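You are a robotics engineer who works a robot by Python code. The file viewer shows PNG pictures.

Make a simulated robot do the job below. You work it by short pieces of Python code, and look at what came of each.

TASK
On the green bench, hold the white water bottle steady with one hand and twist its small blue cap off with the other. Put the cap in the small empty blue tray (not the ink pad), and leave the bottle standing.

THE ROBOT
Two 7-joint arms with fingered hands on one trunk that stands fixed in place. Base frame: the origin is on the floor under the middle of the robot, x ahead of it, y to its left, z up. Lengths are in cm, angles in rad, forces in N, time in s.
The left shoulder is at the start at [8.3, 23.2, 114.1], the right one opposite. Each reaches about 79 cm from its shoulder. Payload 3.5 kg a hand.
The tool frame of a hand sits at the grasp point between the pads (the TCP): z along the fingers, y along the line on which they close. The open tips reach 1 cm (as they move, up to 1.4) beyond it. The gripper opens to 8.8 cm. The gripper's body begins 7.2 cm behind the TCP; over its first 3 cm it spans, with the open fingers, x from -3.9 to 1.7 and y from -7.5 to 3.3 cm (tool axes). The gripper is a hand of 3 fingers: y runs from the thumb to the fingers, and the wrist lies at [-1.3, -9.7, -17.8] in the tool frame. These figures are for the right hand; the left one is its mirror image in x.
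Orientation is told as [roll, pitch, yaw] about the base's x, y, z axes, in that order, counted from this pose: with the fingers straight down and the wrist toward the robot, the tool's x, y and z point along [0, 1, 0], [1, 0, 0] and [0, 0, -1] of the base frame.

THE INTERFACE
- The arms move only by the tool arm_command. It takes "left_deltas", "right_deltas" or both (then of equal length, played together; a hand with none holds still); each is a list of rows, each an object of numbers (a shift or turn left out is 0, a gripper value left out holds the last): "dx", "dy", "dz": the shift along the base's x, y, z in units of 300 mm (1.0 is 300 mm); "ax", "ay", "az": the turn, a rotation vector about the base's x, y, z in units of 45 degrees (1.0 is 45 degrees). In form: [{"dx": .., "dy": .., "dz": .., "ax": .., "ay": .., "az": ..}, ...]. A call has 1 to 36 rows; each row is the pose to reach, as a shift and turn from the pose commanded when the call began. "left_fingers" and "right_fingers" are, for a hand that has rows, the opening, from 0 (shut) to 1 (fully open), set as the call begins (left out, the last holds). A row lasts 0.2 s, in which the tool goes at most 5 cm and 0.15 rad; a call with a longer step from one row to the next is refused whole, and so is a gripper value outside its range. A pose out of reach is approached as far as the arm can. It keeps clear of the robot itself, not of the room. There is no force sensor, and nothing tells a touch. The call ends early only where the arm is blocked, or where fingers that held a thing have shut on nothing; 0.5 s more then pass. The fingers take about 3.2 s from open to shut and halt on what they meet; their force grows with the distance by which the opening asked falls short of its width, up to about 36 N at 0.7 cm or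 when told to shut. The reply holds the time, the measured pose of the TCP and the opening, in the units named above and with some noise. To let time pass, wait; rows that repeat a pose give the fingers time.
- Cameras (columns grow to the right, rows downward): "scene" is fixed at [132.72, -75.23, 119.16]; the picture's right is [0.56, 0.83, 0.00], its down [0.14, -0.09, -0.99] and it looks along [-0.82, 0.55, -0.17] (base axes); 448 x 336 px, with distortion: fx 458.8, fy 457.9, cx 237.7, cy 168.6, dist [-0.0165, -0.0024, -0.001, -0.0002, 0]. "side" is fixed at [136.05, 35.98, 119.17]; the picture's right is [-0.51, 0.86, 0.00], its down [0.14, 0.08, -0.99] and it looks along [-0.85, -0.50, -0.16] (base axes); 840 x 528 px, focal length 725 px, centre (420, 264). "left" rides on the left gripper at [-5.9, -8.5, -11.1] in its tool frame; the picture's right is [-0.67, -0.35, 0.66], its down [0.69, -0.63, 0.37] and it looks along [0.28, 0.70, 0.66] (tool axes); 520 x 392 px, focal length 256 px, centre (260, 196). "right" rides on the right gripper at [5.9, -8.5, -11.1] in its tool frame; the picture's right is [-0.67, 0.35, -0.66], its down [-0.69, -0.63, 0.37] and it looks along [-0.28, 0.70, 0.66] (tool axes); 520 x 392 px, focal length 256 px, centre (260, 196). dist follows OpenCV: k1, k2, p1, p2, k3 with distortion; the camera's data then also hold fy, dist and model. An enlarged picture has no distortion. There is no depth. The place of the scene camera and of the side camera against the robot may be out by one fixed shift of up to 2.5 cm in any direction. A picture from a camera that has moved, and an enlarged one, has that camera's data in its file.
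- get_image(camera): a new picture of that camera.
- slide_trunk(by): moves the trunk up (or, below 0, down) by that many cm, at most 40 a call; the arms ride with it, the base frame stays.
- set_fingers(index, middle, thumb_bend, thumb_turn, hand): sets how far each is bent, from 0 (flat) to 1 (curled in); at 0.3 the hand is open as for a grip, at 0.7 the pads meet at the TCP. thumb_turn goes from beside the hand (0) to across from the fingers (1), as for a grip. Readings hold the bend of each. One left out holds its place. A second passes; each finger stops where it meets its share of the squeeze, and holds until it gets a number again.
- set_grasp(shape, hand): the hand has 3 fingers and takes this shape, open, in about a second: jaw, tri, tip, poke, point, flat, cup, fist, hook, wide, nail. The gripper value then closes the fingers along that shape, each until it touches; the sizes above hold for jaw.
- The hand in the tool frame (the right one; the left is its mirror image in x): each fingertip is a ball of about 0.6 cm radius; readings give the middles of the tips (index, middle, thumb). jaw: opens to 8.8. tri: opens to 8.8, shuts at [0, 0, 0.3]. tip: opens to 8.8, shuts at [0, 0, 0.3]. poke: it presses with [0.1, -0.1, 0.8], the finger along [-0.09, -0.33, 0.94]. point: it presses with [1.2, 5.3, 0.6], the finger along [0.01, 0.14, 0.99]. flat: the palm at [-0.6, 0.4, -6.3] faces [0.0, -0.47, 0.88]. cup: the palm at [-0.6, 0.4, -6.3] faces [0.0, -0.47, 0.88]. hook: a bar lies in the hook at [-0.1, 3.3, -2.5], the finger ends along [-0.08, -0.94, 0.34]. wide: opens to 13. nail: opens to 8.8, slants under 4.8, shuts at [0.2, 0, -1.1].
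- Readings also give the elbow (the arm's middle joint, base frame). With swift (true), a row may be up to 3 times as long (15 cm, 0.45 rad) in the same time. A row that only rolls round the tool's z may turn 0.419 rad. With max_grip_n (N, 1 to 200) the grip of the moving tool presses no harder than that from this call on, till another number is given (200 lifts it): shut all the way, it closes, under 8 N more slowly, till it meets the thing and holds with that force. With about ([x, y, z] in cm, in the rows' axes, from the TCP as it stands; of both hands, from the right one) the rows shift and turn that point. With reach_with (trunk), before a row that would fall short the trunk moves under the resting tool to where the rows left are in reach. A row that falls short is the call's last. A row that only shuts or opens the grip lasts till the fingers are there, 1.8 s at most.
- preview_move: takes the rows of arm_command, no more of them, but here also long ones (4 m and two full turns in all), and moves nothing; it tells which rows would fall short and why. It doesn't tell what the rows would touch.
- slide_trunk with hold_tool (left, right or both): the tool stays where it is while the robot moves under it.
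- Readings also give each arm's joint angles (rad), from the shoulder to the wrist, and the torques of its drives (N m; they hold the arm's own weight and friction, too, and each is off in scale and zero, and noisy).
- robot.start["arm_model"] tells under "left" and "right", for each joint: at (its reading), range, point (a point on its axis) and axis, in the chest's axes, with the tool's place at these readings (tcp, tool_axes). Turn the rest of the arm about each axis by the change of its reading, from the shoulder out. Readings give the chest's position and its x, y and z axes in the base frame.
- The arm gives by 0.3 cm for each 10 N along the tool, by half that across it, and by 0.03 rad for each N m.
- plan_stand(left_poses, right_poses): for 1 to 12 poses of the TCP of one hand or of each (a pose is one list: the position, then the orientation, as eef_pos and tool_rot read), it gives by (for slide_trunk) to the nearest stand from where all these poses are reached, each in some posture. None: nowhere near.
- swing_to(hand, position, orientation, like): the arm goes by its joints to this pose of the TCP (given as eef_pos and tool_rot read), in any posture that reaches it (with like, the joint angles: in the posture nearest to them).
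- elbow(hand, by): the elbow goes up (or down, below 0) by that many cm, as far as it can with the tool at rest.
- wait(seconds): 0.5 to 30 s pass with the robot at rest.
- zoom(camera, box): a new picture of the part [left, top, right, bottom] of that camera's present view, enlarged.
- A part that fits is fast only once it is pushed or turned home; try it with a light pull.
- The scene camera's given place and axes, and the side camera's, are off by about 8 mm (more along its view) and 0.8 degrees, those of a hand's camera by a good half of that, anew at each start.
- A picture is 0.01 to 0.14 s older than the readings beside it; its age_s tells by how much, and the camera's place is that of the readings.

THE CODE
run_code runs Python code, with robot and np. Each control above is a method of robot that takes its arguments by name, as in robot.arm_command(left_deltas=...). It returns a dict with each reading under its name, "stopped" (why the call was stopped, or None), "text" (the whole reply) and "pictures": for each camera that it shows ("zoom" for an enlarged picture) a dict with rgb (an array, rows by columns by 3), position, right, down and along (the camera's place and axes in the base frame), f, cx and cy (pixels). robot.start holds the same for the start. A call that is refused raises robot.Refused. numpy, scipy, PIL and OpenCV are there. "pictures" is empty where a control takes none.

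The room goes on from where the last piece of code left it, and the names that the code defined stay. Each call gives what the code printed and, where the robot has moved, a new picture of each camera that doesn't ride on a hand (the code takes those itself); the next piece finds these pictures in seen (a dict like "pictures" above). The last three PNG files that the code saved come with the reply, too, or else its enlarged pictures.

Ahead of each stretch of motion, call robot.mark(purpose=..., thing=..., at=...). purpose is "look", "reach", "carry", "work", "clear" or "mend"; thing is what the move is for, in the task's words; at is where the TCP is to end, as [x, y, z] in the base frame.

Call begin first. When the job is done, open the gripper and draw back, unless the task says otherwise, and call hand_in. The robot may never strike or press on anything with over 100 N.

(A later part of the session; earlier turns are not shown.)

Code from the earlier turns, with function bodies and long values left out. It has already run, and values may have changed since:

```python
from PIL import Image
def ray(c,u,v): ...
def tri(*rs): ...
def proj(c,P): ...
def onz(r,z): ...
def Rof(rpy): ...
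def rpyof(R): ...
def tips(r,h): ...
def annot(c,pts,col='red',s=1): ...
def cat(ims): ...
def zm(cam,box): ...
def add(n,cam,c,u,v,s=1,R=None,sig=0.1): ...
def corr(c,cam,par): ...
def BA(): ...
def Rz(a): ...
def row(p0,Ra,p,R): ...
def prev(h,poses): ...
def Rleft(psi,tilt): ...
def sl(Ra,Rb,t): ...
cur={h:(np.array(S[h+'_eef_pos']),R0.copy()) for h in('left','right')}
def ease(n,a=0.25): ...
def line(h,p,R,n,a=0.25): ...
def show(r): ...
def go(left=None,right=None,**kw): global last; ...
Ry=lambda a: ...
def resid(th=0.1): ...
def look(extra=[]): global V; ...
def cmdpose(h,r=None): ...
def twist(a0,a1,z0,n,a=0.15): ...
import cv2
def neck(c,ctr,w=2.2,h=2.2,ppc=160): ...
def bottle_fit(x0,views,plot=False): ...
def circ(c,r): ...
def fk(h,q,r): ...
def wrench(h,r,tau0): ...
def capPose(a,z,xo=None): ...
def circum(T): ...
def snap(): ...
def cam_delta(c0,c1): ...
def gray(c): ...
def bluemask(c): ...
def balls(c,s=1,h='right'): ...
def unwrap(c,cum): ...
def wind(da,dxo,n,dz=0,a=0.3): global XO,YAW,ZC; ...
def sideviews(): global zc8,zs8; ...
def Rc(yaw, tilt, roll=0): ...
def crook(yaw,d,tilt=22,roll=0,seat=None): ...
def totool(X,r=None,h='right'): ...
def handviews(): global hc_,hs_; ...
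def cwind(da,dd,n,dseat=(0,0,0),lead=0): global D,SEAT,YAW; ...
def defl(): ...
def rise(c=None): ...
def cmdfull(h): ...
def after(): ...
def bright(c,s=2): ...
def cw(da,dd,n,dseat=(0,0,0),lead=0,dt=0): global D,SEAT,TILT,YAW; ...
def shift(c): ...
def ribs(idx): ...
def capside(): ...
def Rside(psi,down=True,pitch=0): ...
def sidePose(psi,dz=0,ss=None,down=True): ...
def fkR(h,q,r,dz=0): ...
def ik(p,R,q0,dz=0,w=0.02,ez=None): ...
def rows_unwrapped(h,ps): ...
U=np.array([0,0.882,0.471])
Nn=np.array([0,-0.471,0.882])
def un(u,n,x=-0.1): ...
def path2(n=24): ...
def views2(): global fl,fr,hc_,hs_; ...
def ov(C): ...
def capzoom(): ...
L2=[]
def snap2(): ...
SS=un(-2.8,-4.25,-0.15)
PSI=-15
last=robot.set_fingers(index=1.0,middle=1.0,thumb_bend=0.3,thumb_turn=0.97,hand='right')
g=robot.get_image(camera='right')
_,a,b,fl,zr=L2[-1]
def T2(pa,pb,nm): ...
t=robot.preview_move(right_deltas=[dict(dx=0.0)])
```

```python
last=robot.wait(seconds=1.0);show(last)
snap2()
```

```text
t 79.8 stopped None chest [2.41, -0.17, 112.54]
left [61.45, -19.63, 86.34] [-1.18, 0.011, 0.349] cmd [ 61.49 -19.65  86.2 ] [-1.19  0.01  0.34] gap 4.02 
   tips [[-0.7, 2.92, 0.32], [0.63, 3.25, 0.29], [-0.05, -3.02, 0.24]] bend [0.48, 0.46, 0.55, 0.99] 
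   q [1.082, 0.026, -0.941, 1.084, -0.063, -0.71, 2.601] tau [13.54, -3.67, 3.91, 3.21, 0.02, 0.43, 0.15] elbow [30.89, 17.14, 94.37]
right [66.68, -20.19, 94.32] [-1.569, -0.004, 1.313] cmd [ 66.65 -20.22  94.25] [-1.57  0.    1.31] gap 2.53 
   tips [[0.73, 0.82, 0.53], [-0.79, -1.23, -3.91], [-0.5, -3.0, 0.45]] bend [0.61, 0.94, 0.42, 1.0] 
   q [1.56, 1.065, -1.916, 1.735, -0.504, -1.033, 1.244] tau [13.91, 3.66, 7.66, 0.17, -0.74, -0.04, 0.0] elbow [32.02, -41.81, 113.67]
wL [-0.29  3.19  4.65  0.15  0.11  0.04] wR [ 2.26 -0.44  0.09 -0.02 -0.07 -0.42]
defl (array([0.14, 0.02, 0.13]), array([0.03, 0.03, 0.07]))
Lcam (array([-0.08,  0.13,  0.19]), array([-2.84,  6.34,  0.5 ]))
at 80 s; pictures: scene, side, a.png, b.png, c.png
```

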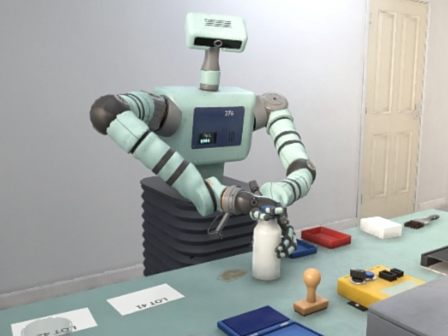

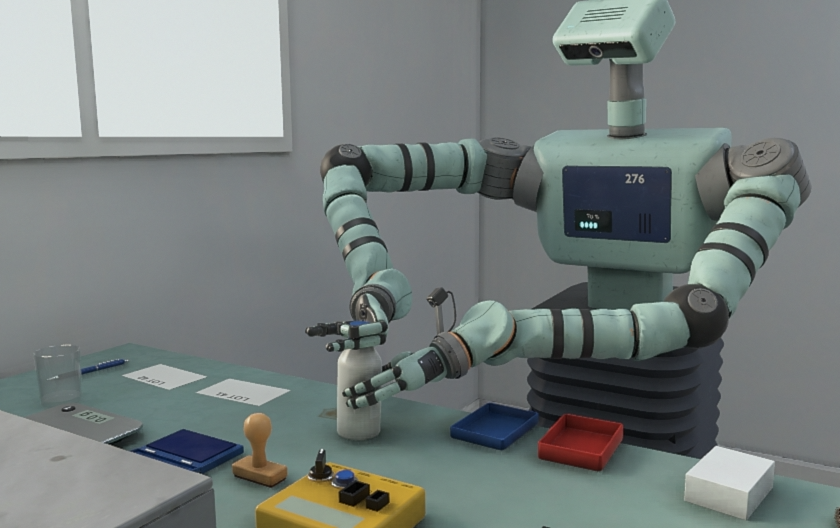

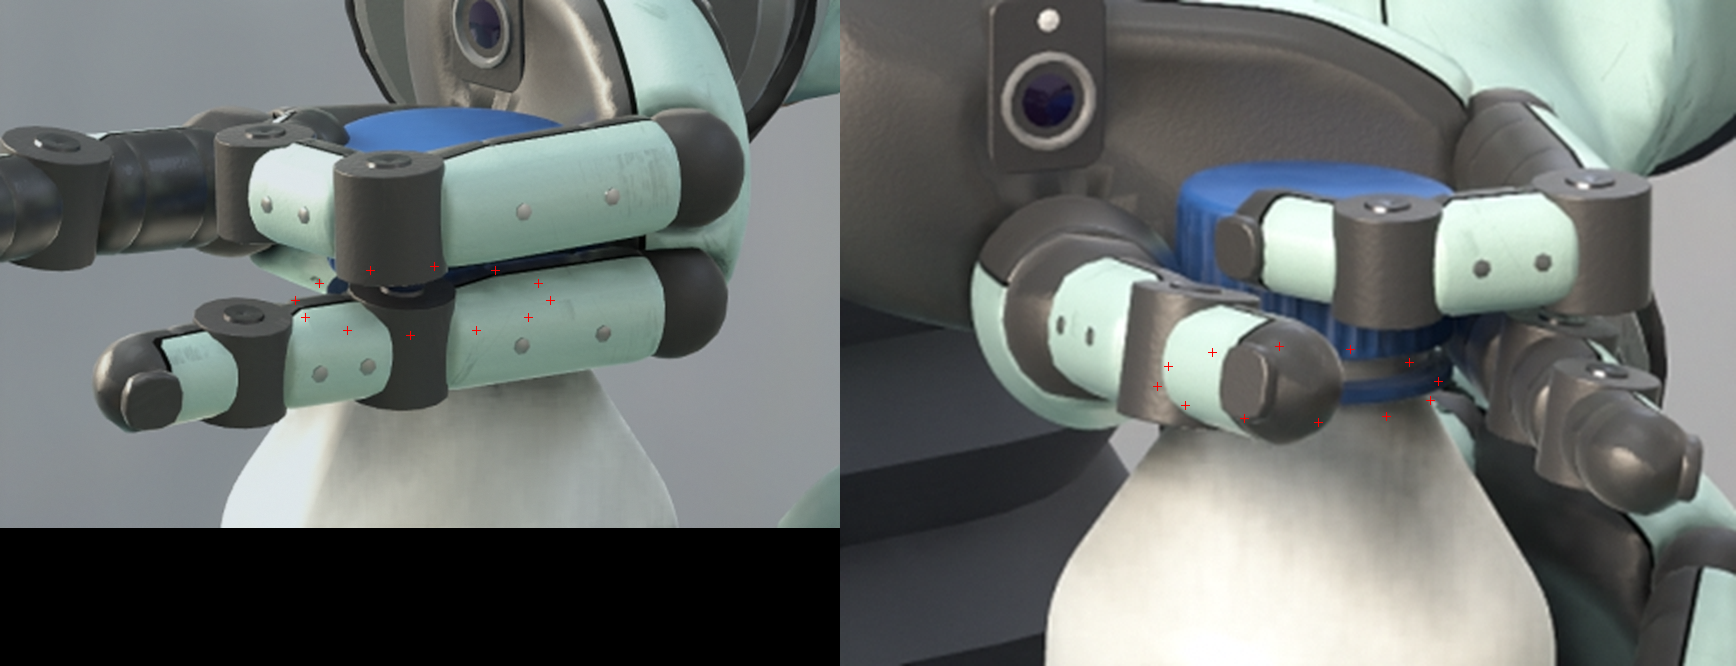

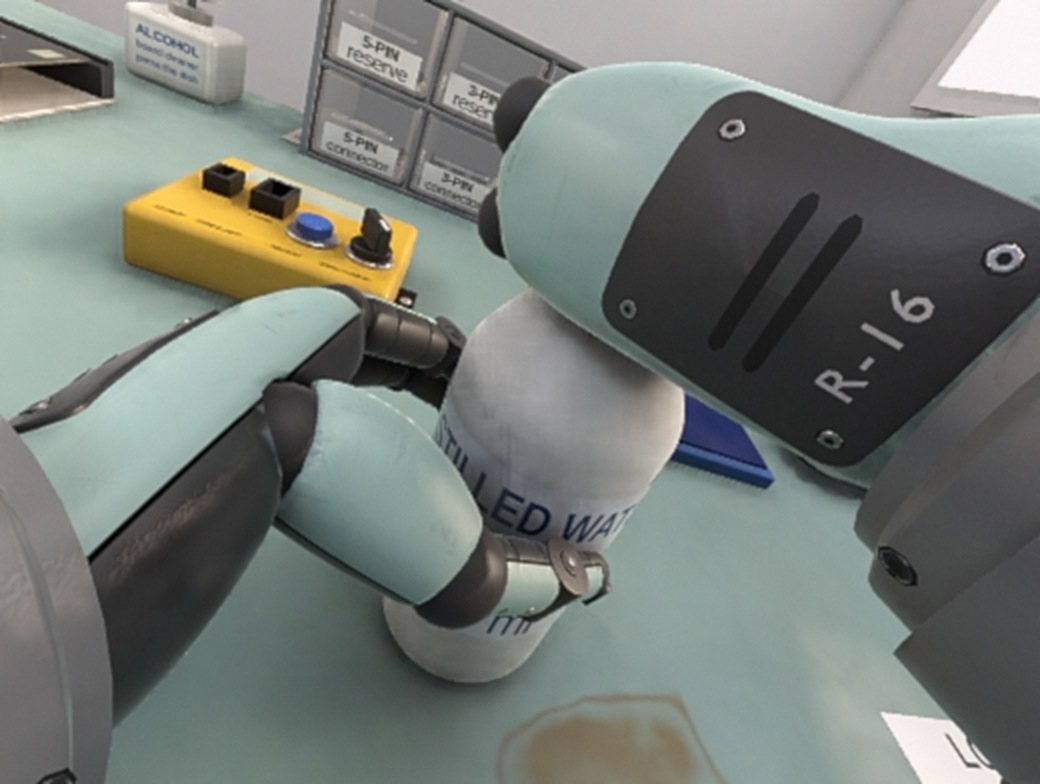

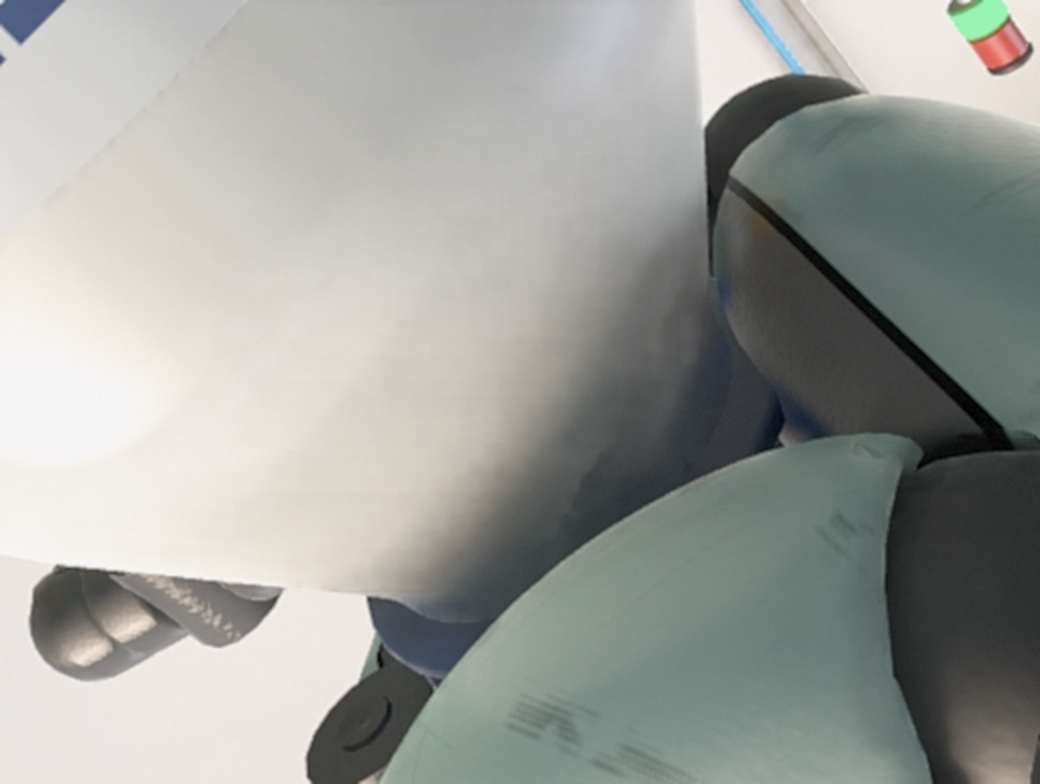

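```python
last=robot.set_fingers(index=1.0,middle=1.0,thumb_bend=0.8,thumb_turn=1.0,hand='right');show(last)
snap2()
```

```text
t 80.9 stopped None chest [2.45, -0.18, 112.54]
left [61.47, -19.62, 86.42] [-1.185, 0.003, 0.346] cmd [ 61.49 -19.65  86.2 ] [-1.19  0.01  0.34] gap 4.01 
   tips [[-0.42, 3.09, 0.31], [0.66, 3.16, 0.49], [-0.09, -2.83, 0.14]] bend [0.48, 0.46, 0.55, 0.99] 
   q [1.082, 0.026, -0.941, 1.084, -0.077, -0.702, 2.604] tau [11.13, -3.8, 2.78, 2.76, 0.36, 0.41, 0.28] elbow [30.89, 17.14, 94.37]
right [66.72, -20.19, 94.3] [-1.569, -0.002, 1.313] cmd [ 66.65 -20.22  94.25] [-1.57  0.    1.31] gap 0.33 
   tips [[0.31, -1.01, -0.8], [-0.87, -1.24, -3.91], [-0.76, -1.9, 0.36]] bend [0.78, 0.94, 0.7, 1.0] 
   q [1.562, 1.065, -1.916, 1.735, -0.504, -1.033, 1.244] tau [13.8, 3.96, 8.16, 0.18, -0.55, -0.21, -0.05] elbow [32.36, -42.01, 113.78]
wL [ 3.88  1.13  7.57  0.51  0.31 -0.18] wR [ 3.3  -1.02 -0.99  0.06 -0.2   0.12]
defl (array([0.08, 0.04, 0.13]), array([0.07, 0.03, 0.05]))
Lcam (array([-0.03,  0.09,  0.31]), array([-6.34,  0.29, -2.45]))
at 81 s; pictures: scene, side, a.png, b.png, c.png
```

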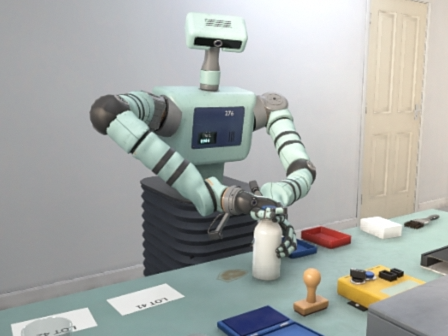

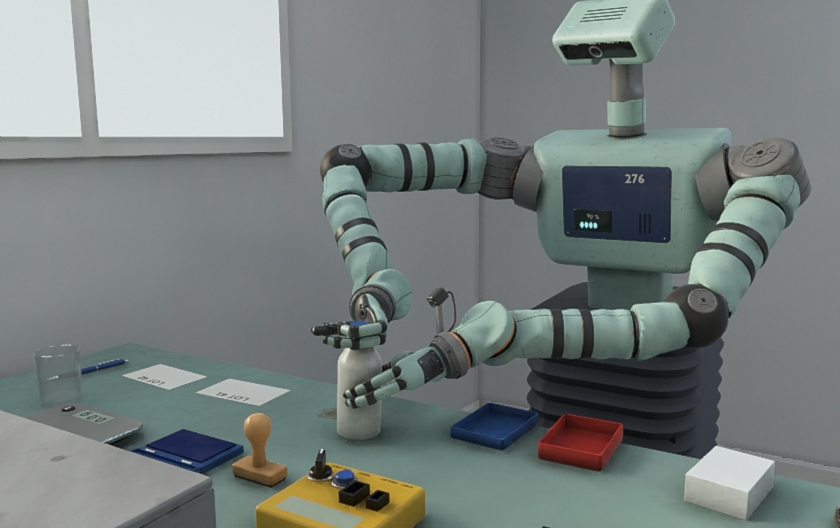

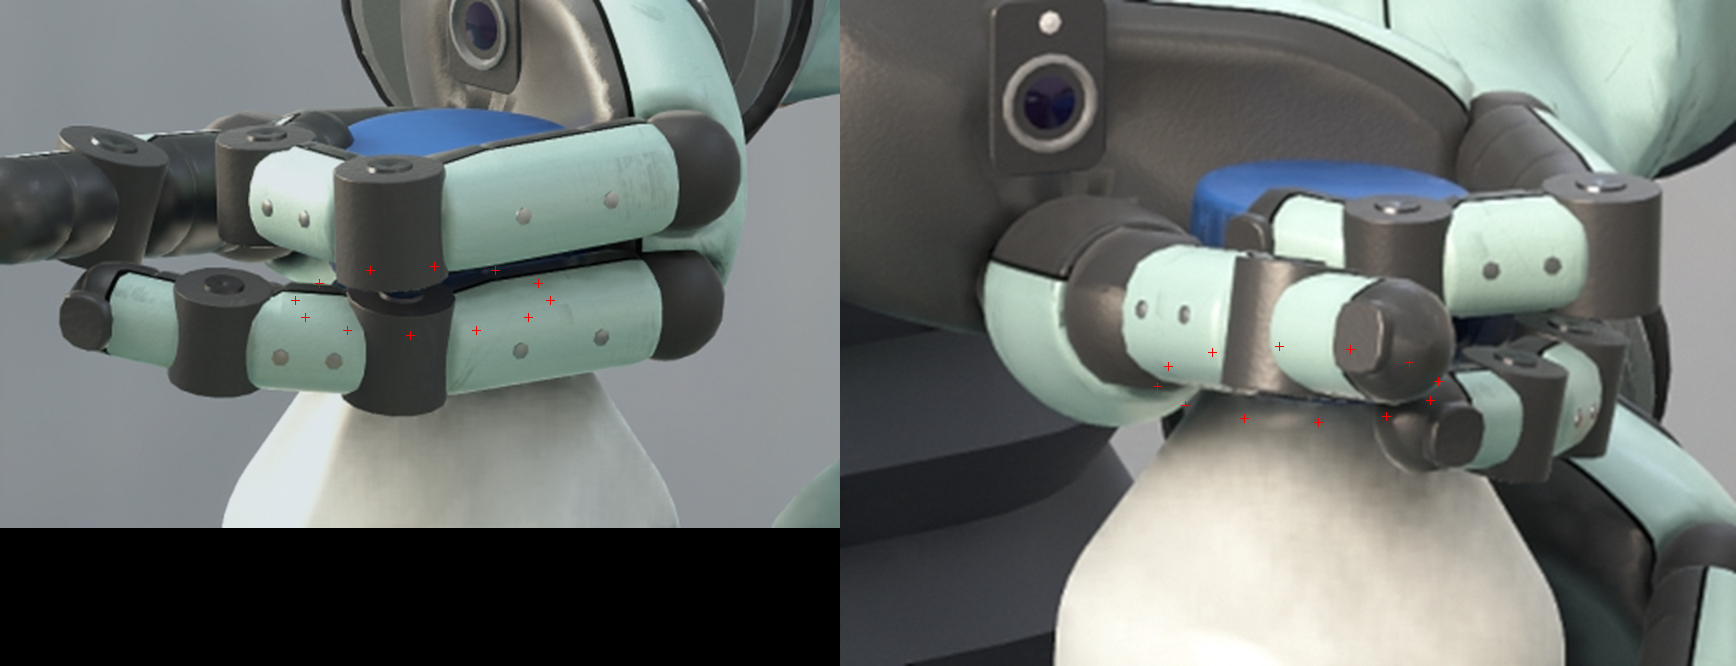

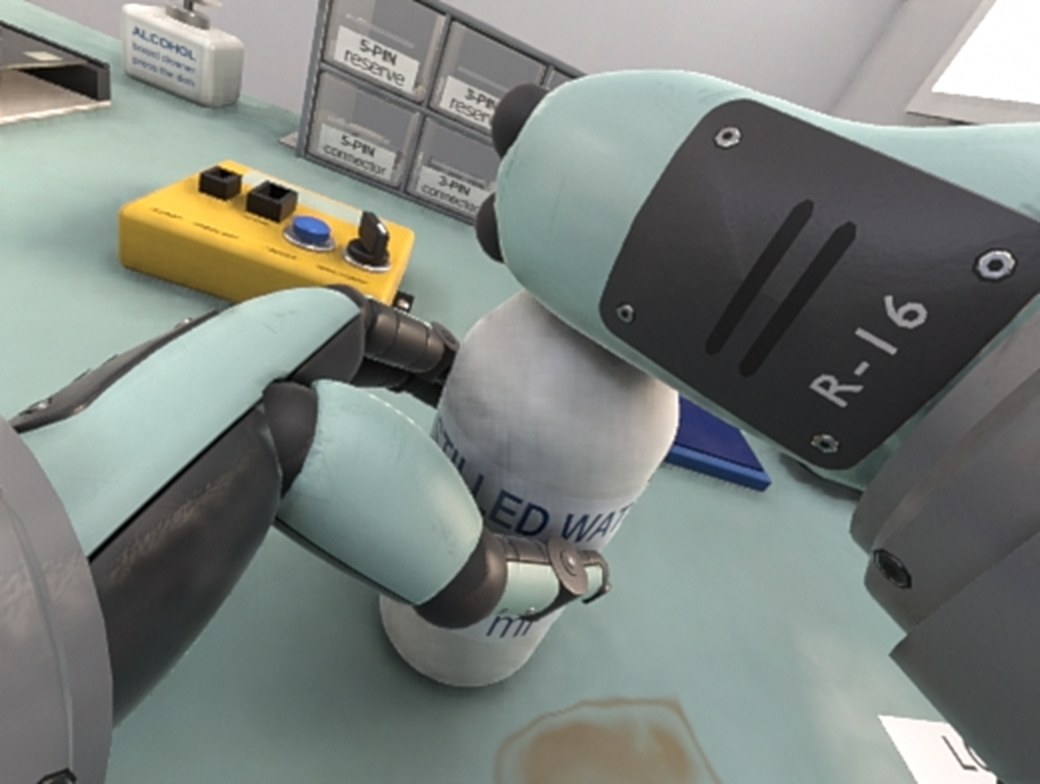

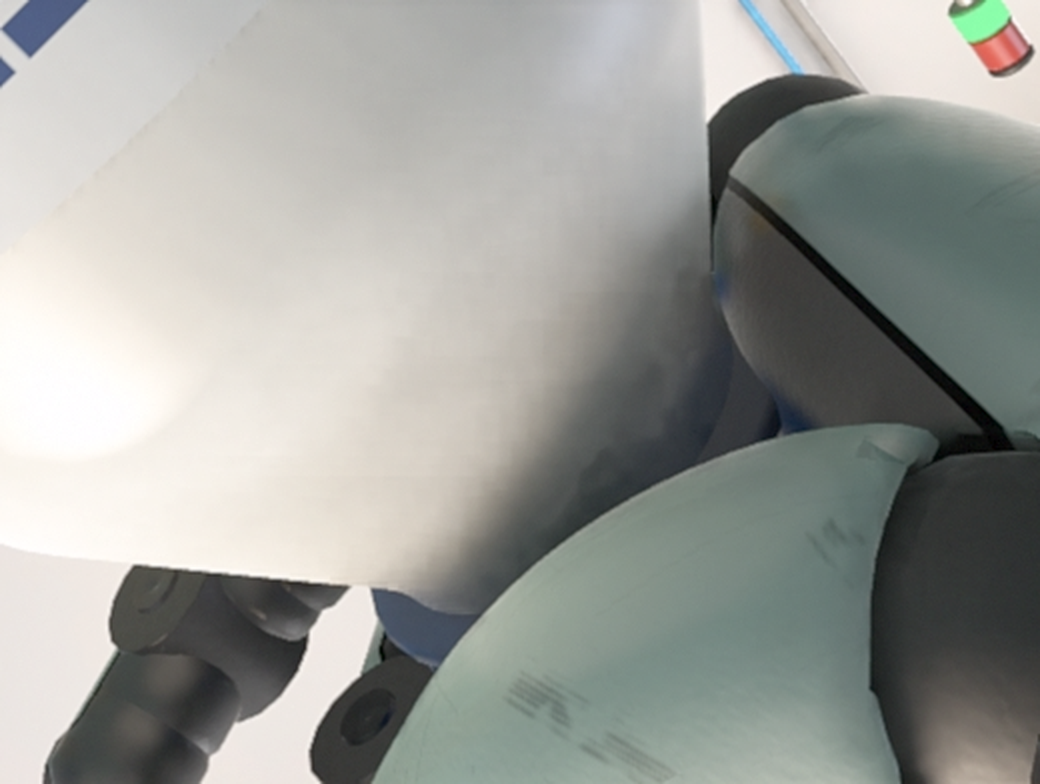

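```python
DZ=0.0
def tw(da,n,dss=(0,0,0),ddz=0,lead=0,ns=None):
    global PSI,SS,DZ
    ds=np.array(dss,float);ns=ns or n
    es=np.r_[ease(ns,0.3),np.ones(n-ns)];ta=np.r_[np.zeros(lead),ease(n-lead,0.3)]
    ps=[sidePose(PSI+da*a,DZ+ddz*s,SS+ds*s) for s,a in zip(es,ta)]
    robot.mark(purpose='work',thing='small blue cap',at=[float(x) for x in ps[-1][0]])
    r=go(right=ps);PSI+=da;SS=SS+ds;DZ+=ddz
    snap2();print(PSI,SS,DZ)
print(cmdpose('right'),cur['right'][0],cmdpose('left'),cur['left'][0])
tw(15,8,dss=un(-2.58,-4.7,-0.15)-SS,lead=3,ns=4)
```

```text
[ 66.65 -20.16  94.23] [ 66.65 -20.22  94.25] [ 61.5  -19.65  86.21] [ 61.49 -19.65  86.2 ]
t 82.8 stopped None chest [2.46, -0.22, 112.53]
left [61.59, -19.74, 86.32] [-1.183, 0.007, 0.356] cmd [ 61.49 -19.65  86.2 ] [-1.19  0.01  0.34] gap 3.99 
   tips [[-0.55, 3.0, 0.26], [0.78, 3.25, 0.35], [-0.17, -2.99, 0.19]] bend [0.48, 0.46, 0.55, 0.99] 
   q [1.08, 0.016, -0.934, 1.077, -0.087, -0.712, 2.613] tau [11.74, -3.08, 4.37, 3.11, 0.15, 0.18, 0.16] elbow [30.82, 16.95, 94.33]
right [66.96, -19.42, 94.21] [-1.566, -0.004, 1.556] cmd [ 67.   -19.3   94.25] [-1.57  0.    1.57] gap 0.32 
   tips [[0.32, -0.99, -0.87], [-0.77, -1.26, -3.91], [-0.67, -1.7, 0.37]] bend [0.79, 0.94, 0.7, 1.0] 
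   q [1.555, 1.098, -1.932, 1.63, -1.007, -0.841, 1.578] tau [13.78, 5.12, 8.26, -1.93, -0.55, -0.56, -0.32] elbow [31.74, -42.7, 113.93]
wL [ 4.31 -2.15  3.69  0.11 -0.04  0.04] wR [-2.54  0.96  0.94  0.02  0.39 -0.27]
defl (array([ 0.13,  0.16, -0.49]), array([-0.04, -0.12, -0.04]))
Lcam (array([ 0.09, -0.08,  0.01]), array([-7.15, -4.63,  8.99]))
0 [-0.15 -0.06 -5.36] 0.0
at 83 s; pictures: scene, side, a.png, b.png, c.png
```

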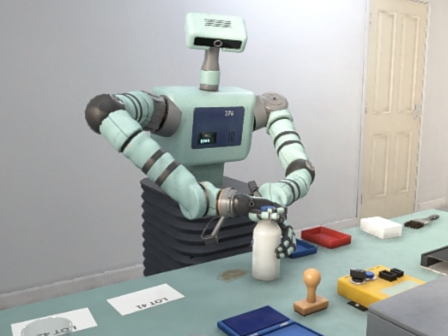

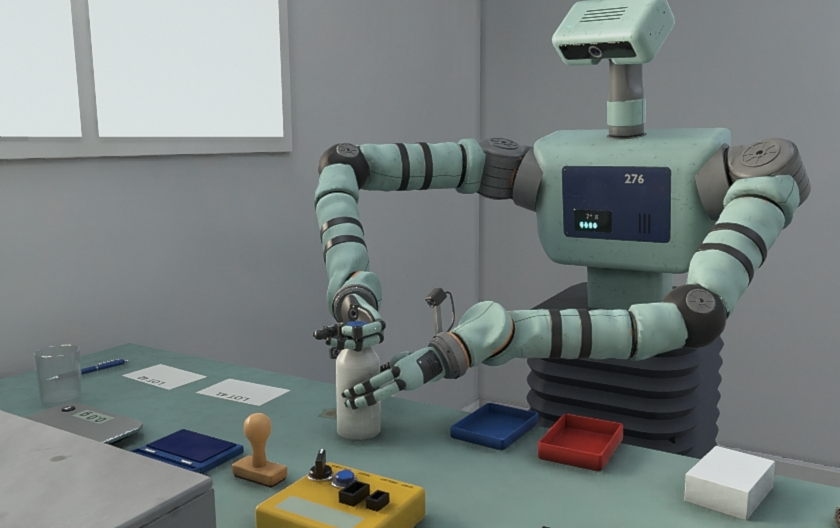

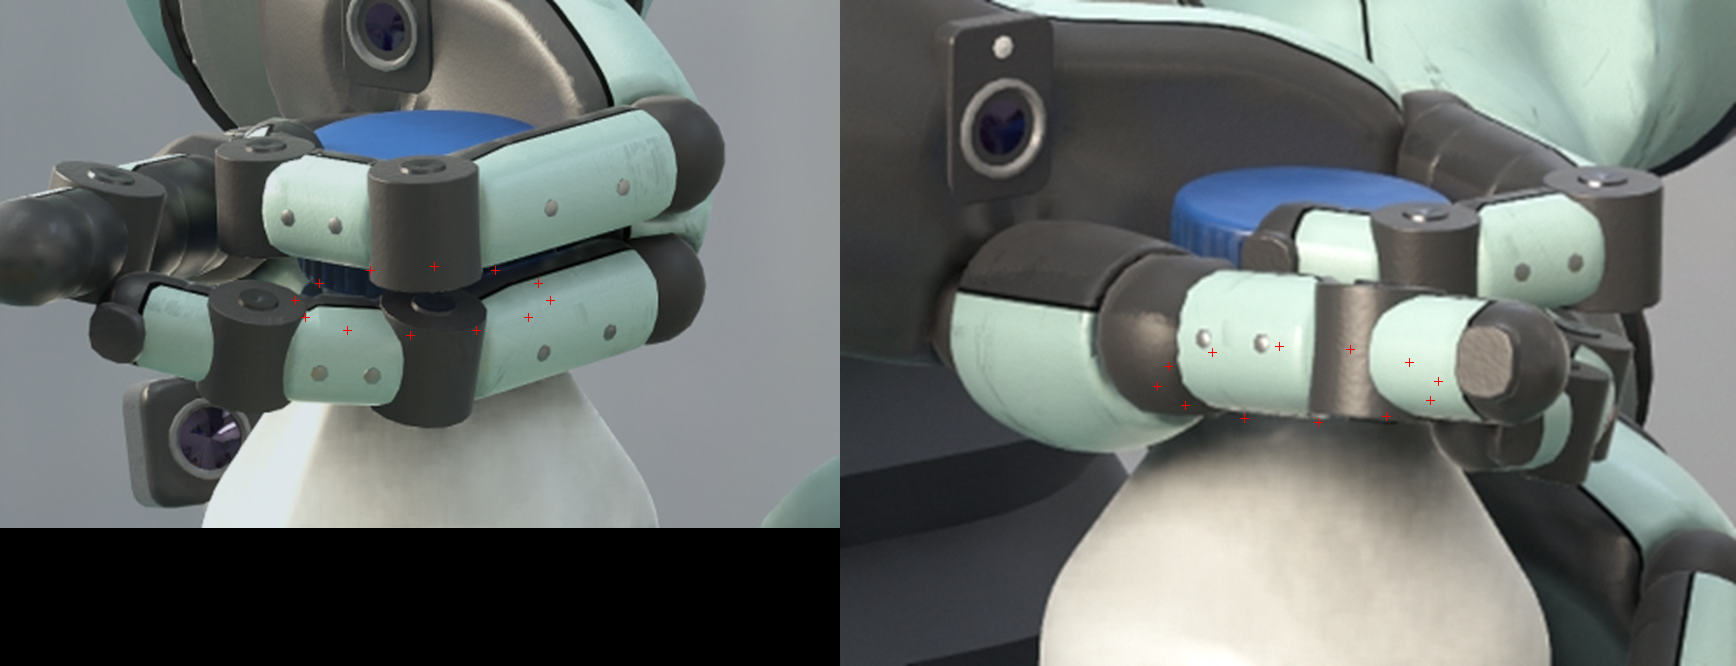

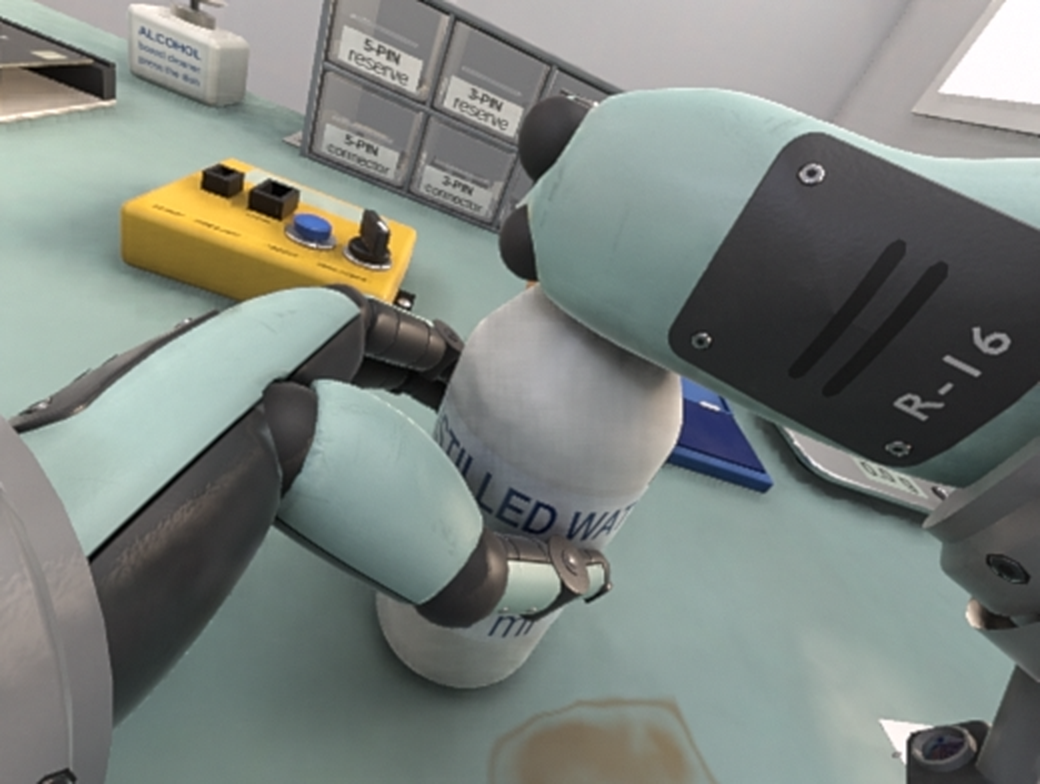

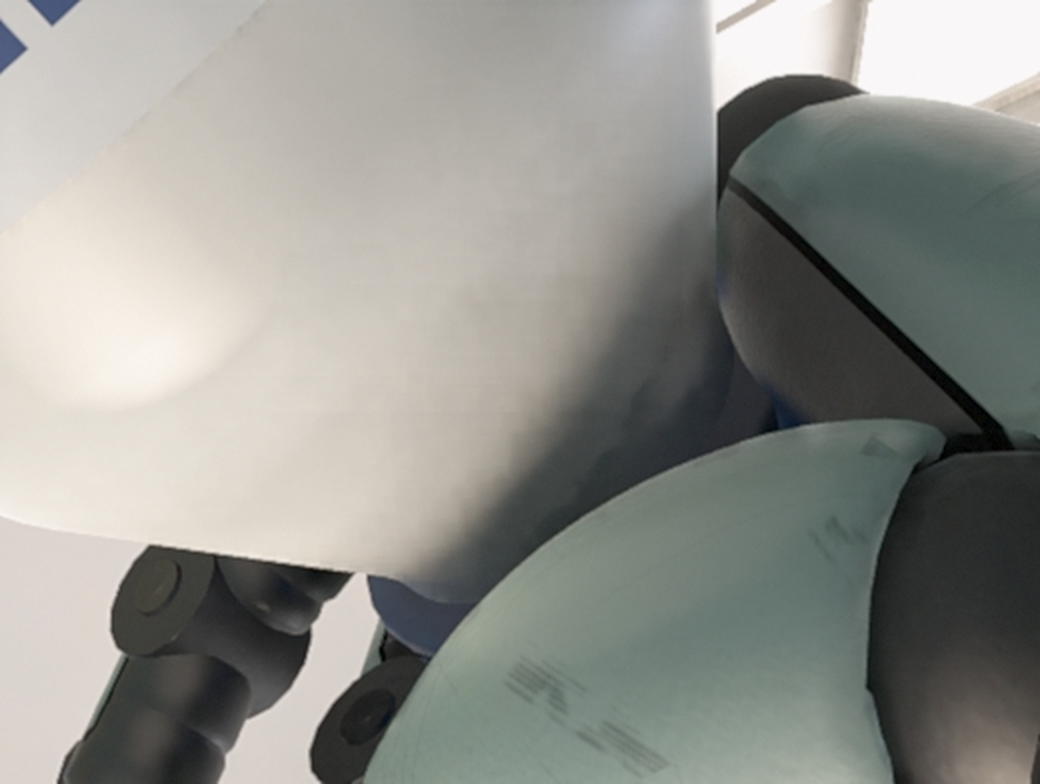

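```python
def crop(c,x0,y0,w,h,s=6,g=1.8):
    a=c['rgb'][y0:y0+h,x0:x0+w].astype(float);a=cv2.resize(a,None,fx=s,fy=s,interpolation=cv2.INTER_CUBIC)
    return Image.fromarray(np.clip(a*g,0,255).astype(np.uint8))
def vcat(ims):
    W=Image.new('RGB',(max(i.size[0] for i in ims),sum(i.size[1] for i in ims)));y=0
    for i in ims: W.paste(i,(0,y));y+=i.size[1]
    return W
def leftedge(c,y):
    a=c['rgb'][y].astype(float);m=(a[:,2]>1.6*a[:,0])&(a[:,2]>60);return int(np.argmax(m))
ims=[]
for k,y in((0,112),(1,112),(2,112),(3,105),(4,105),(5,108)):
    c=L2[k][2];x=leftedge(c,y);print(k,x);ims.append(crop(c,x-5,y-4,110,22,s=8))
vcat(ims).save('a.png')
```

```text
0 161
1 164
2 159
3 169
4 176
5 166
at 83 s; pictures: a.png
```

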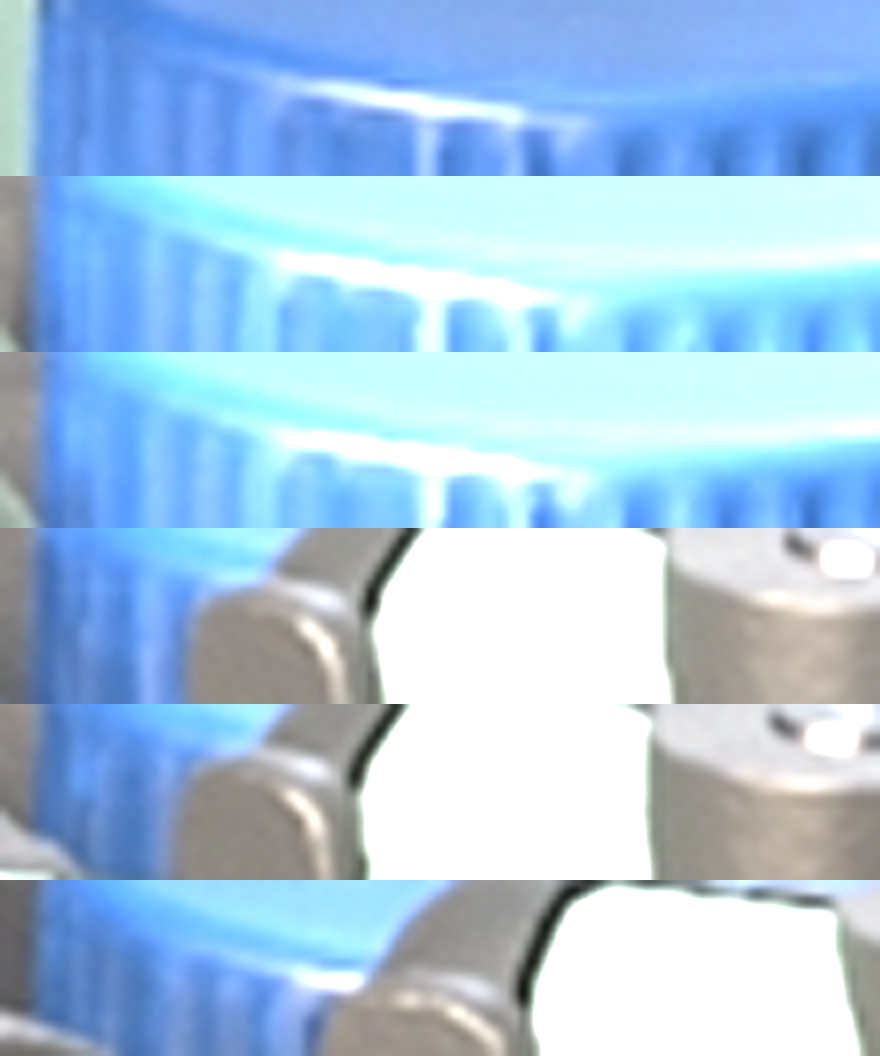

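```python
tw(13,4)
ims=[]
for k,y in((1,112),(2,112),(5,108),(6,108)):
    c=L2[k][2];x=leftedge(c,y);print(k,x);ims.append(crop(c,x-5,y-4,110,30,s=8,g=1.2))
vcat(ims).save('c.png')
```

```text
t 84.0 stopped None chest [2.43, -0.14, 112.39]
left [61.57, -19.72, 86.31] [-1.183, 0.009, 0.359] cmd [ 61.49 -19.65  86.2 ] [-1.19  0.01  0.34] gap 3.99 
   tips [[-0.55, 3.0, 0.26], [0.78, 3.25, 0.35], [-0.17, -2.99, 0.19]] bend [0.48, 0.46, 0.55, 0.99] 
   q [1.08, 0.017, -0.932, 1.089, -0.079, -0.726, 2.611] tau [12.97, -3.55, 3.63, 3.2, 0.1, 0.33, 0.16] elbow [31.11, 17.08, 94.11]
right [66.76, -18.07, 94.22] [-1.564, -0.008, 1.787] cmd [ 66.85 -18.1   94.25] [-1.57  0.    1.8 ] gap 0.14 
   tips [[0.33, -0.94, -0.81], [-0.79, -1.34, -4.12], [0.48, -1.85, 0.6]] bend [0.78, 0.95, 0.7, 0.97] 
   q [1.6, 1.077, -2.014, 1.496, -1.445, -0.89, 2.046] tau [14.4, 5.35, 6.43, -1.71, -0.33, -0.44, -0.51] elbow [32.33, -41.92, 114.45]
wL [ 2.    1.64  4.64  0.13  0.11 -0.1 ] wR [1.36 1.82 1.16 0.01 0.61 0.44]
defl (array([ 0.21,  0.28, -0.36]), array([-0.09,  0.03, -0.03]))
Lcam (array([ 0.01, -0.01,  0.03]), array([-7.91, -3.99, 10.18]))
13 [-0.15 -0.06 -5.36] 0.0
1 164
2 159
5 166
6 169
at 84 s; pictures: scene, side, a.png, b.png, c.png
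```

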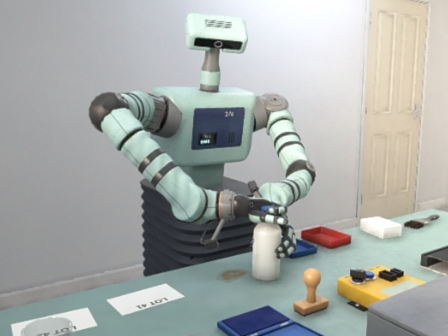

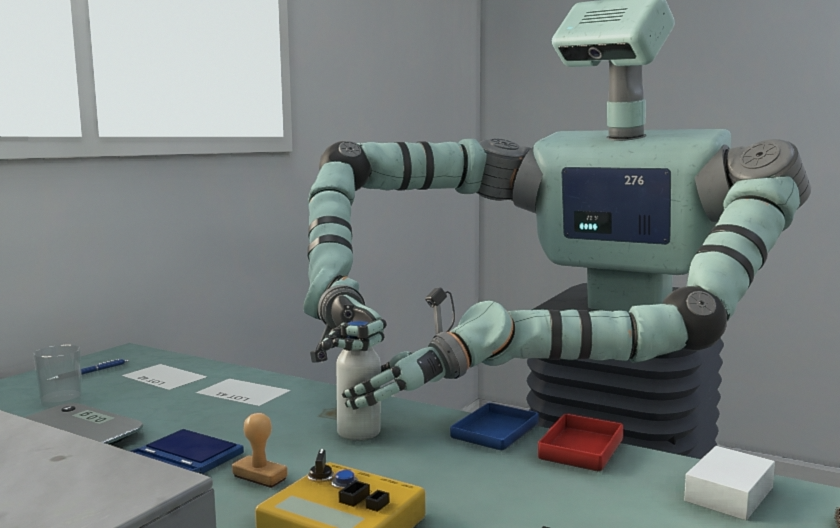

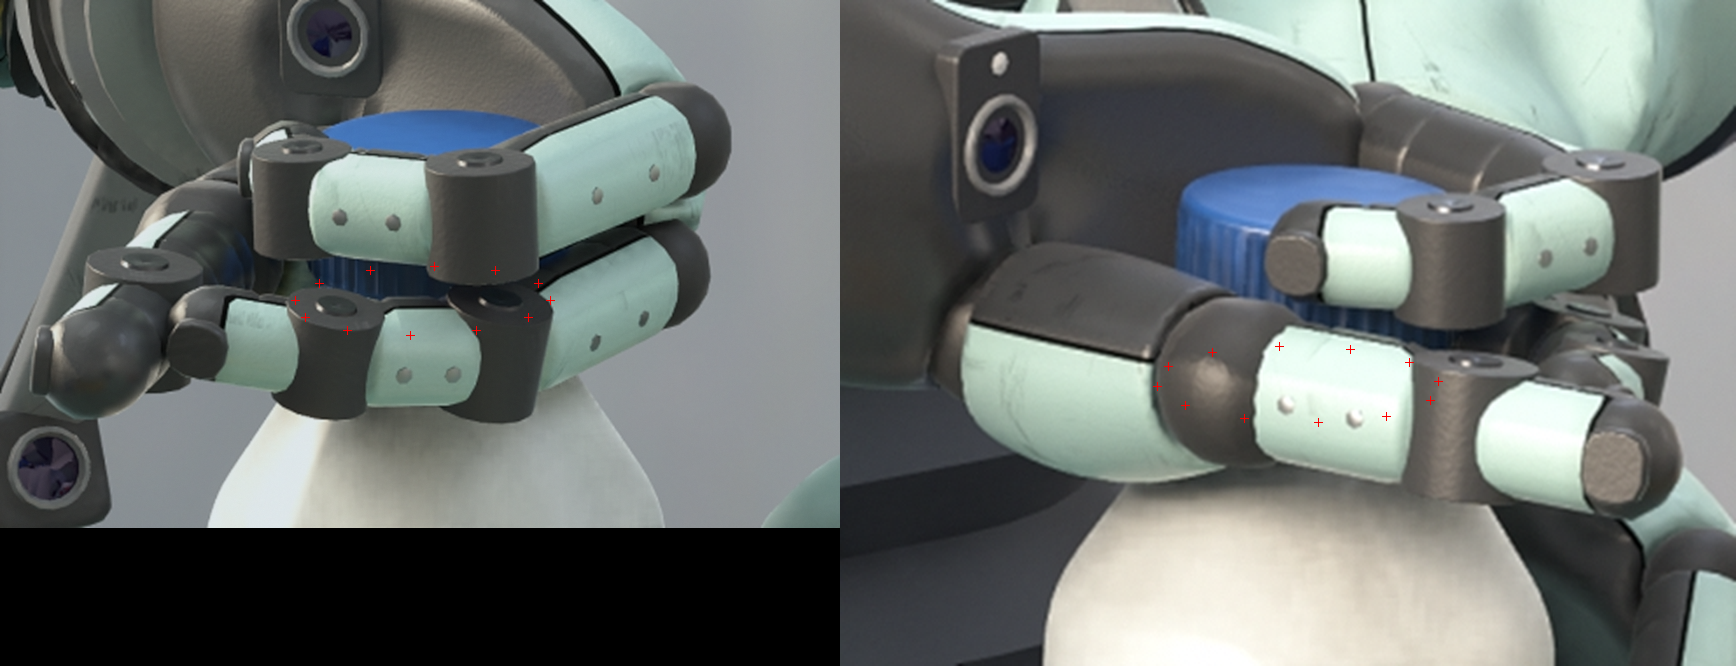

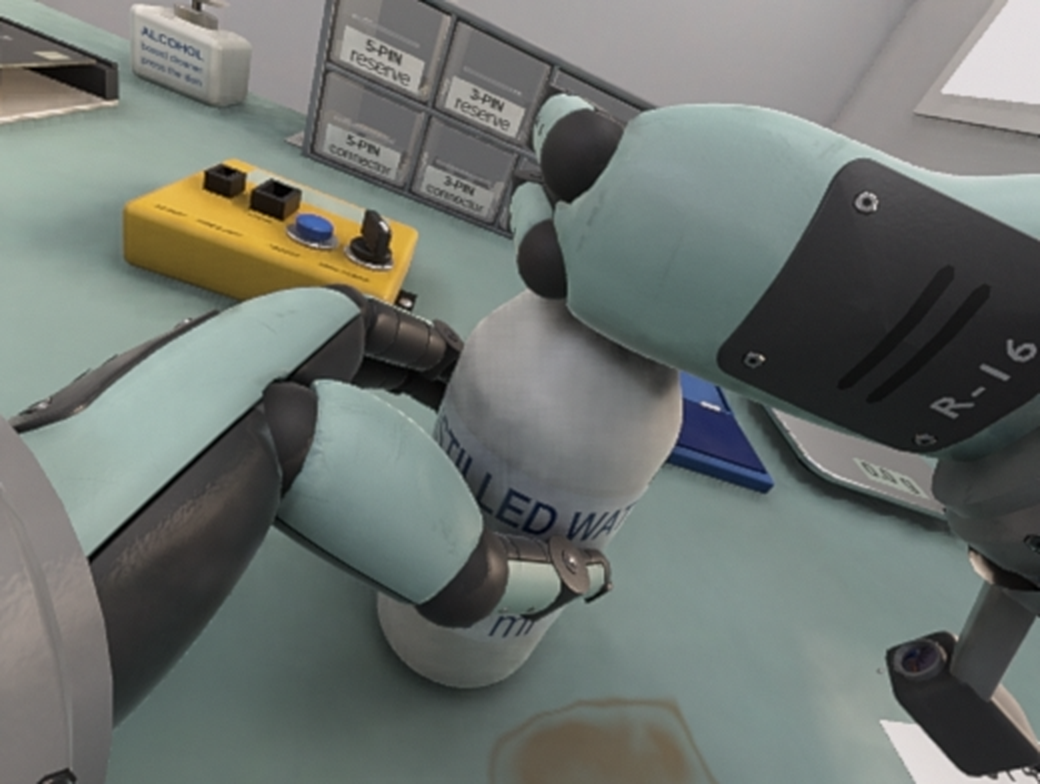

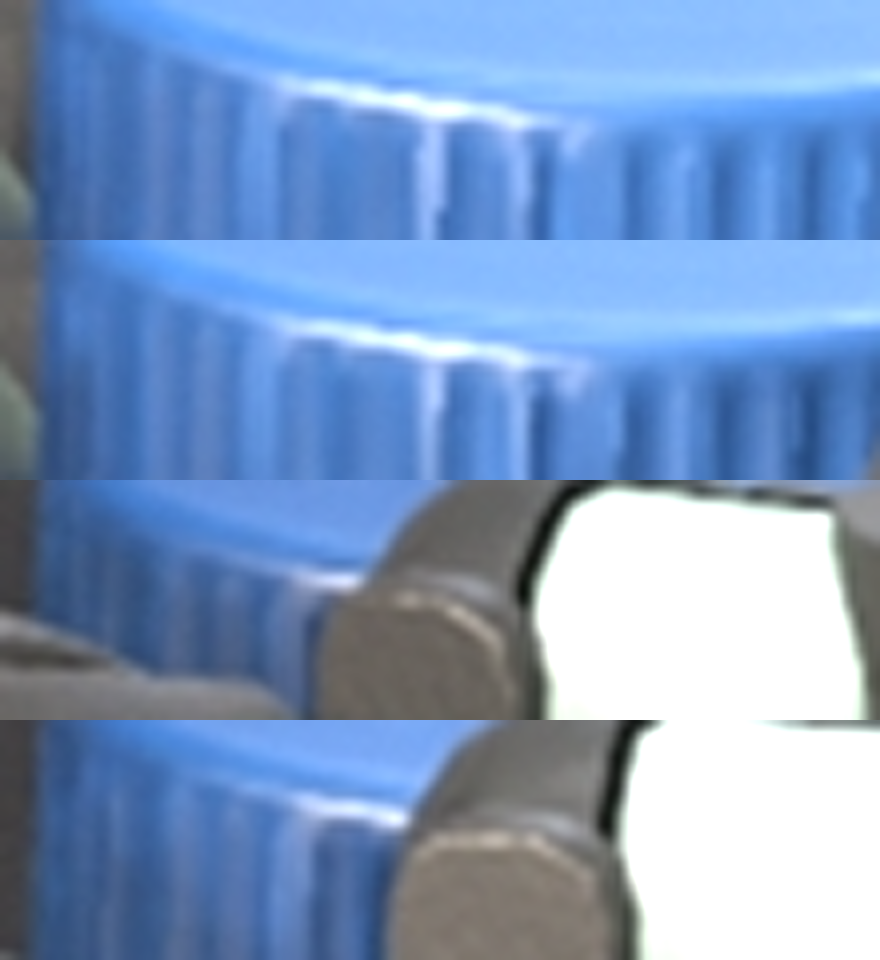

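```python
def bluemask(c):
    a=c['rgb'].astype(float);return (a[...,2]>1.45*a[...,0]+4)&(a[...,2]>35)
ims=[]
for k in (0,1,5,6):
    c=L2[k][1];m=bluemask(c)
    # top arc of the cap
    xs=np.arange(350,510);ys=np.array([np.argmax(m[80:200,x])+80 for x in xs]);pp=np.polyfit(xs,ys,2);xc=-pp[1]/2/pp[0];yt=np.polyval(pp,xc)
    le=[int(np.argmax(m[y,250:])+250) for y in (262,268,274,280)]
    print(k,xc,yt,le)
    ims.append(crop(c,int(round(xc))-140,int(round(yt))+135,280,60,s=4,g=2.0 if k>1 else 1.3))
vcat(ims).save('a.png')
ims=[]
for k in (0,1,2,5,6):
    c=L2[k][2];m=bluemask(c)
    xs=np.arange(185,285);ys=np.array([np.argmax(m[70:120,x]&(c['rgb'][70:120,x,2]>110))+70 for x in xs]);pp=np.polyfit(xs,ys,2);xc=-pp[1]/2/pp[0];yt=np.polyval(pp,xc);print(k,xc,yt)
    ims.append(crop(c,int(round(xc))-80,int(round(yt))+55,160,42,s=6,g=2.0 if k>2 else 1.3))
vcat(ims).save('b.png')
cat([crop(L2[k][3],200,200,130,110,s=4,g=1.3) for k in (0,5,6)]).save('c.png')
```

```text
0 434.6829926545853 111.59322214638922 [292, 294, 297, 302]
1 425.5366387751473 111.47090540933678 [289, 289, 293, 298]
5 428.3336869542555 110.13154906457052 [300, 318, 315, 315]
6 437.3887779472812 109.82495486239893 [250, 250, 314, 317]
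0 226.27244303943903 86.26568820077848
1 226.6108924960379 84.48448955178611
2 223.2992798068936 84.72843766461514
5 227.69946889413265 83.38347086873796
6 229.06767315175136 82.1834375138763
at 84 s; pictures: a.png, b.png, c.png
```

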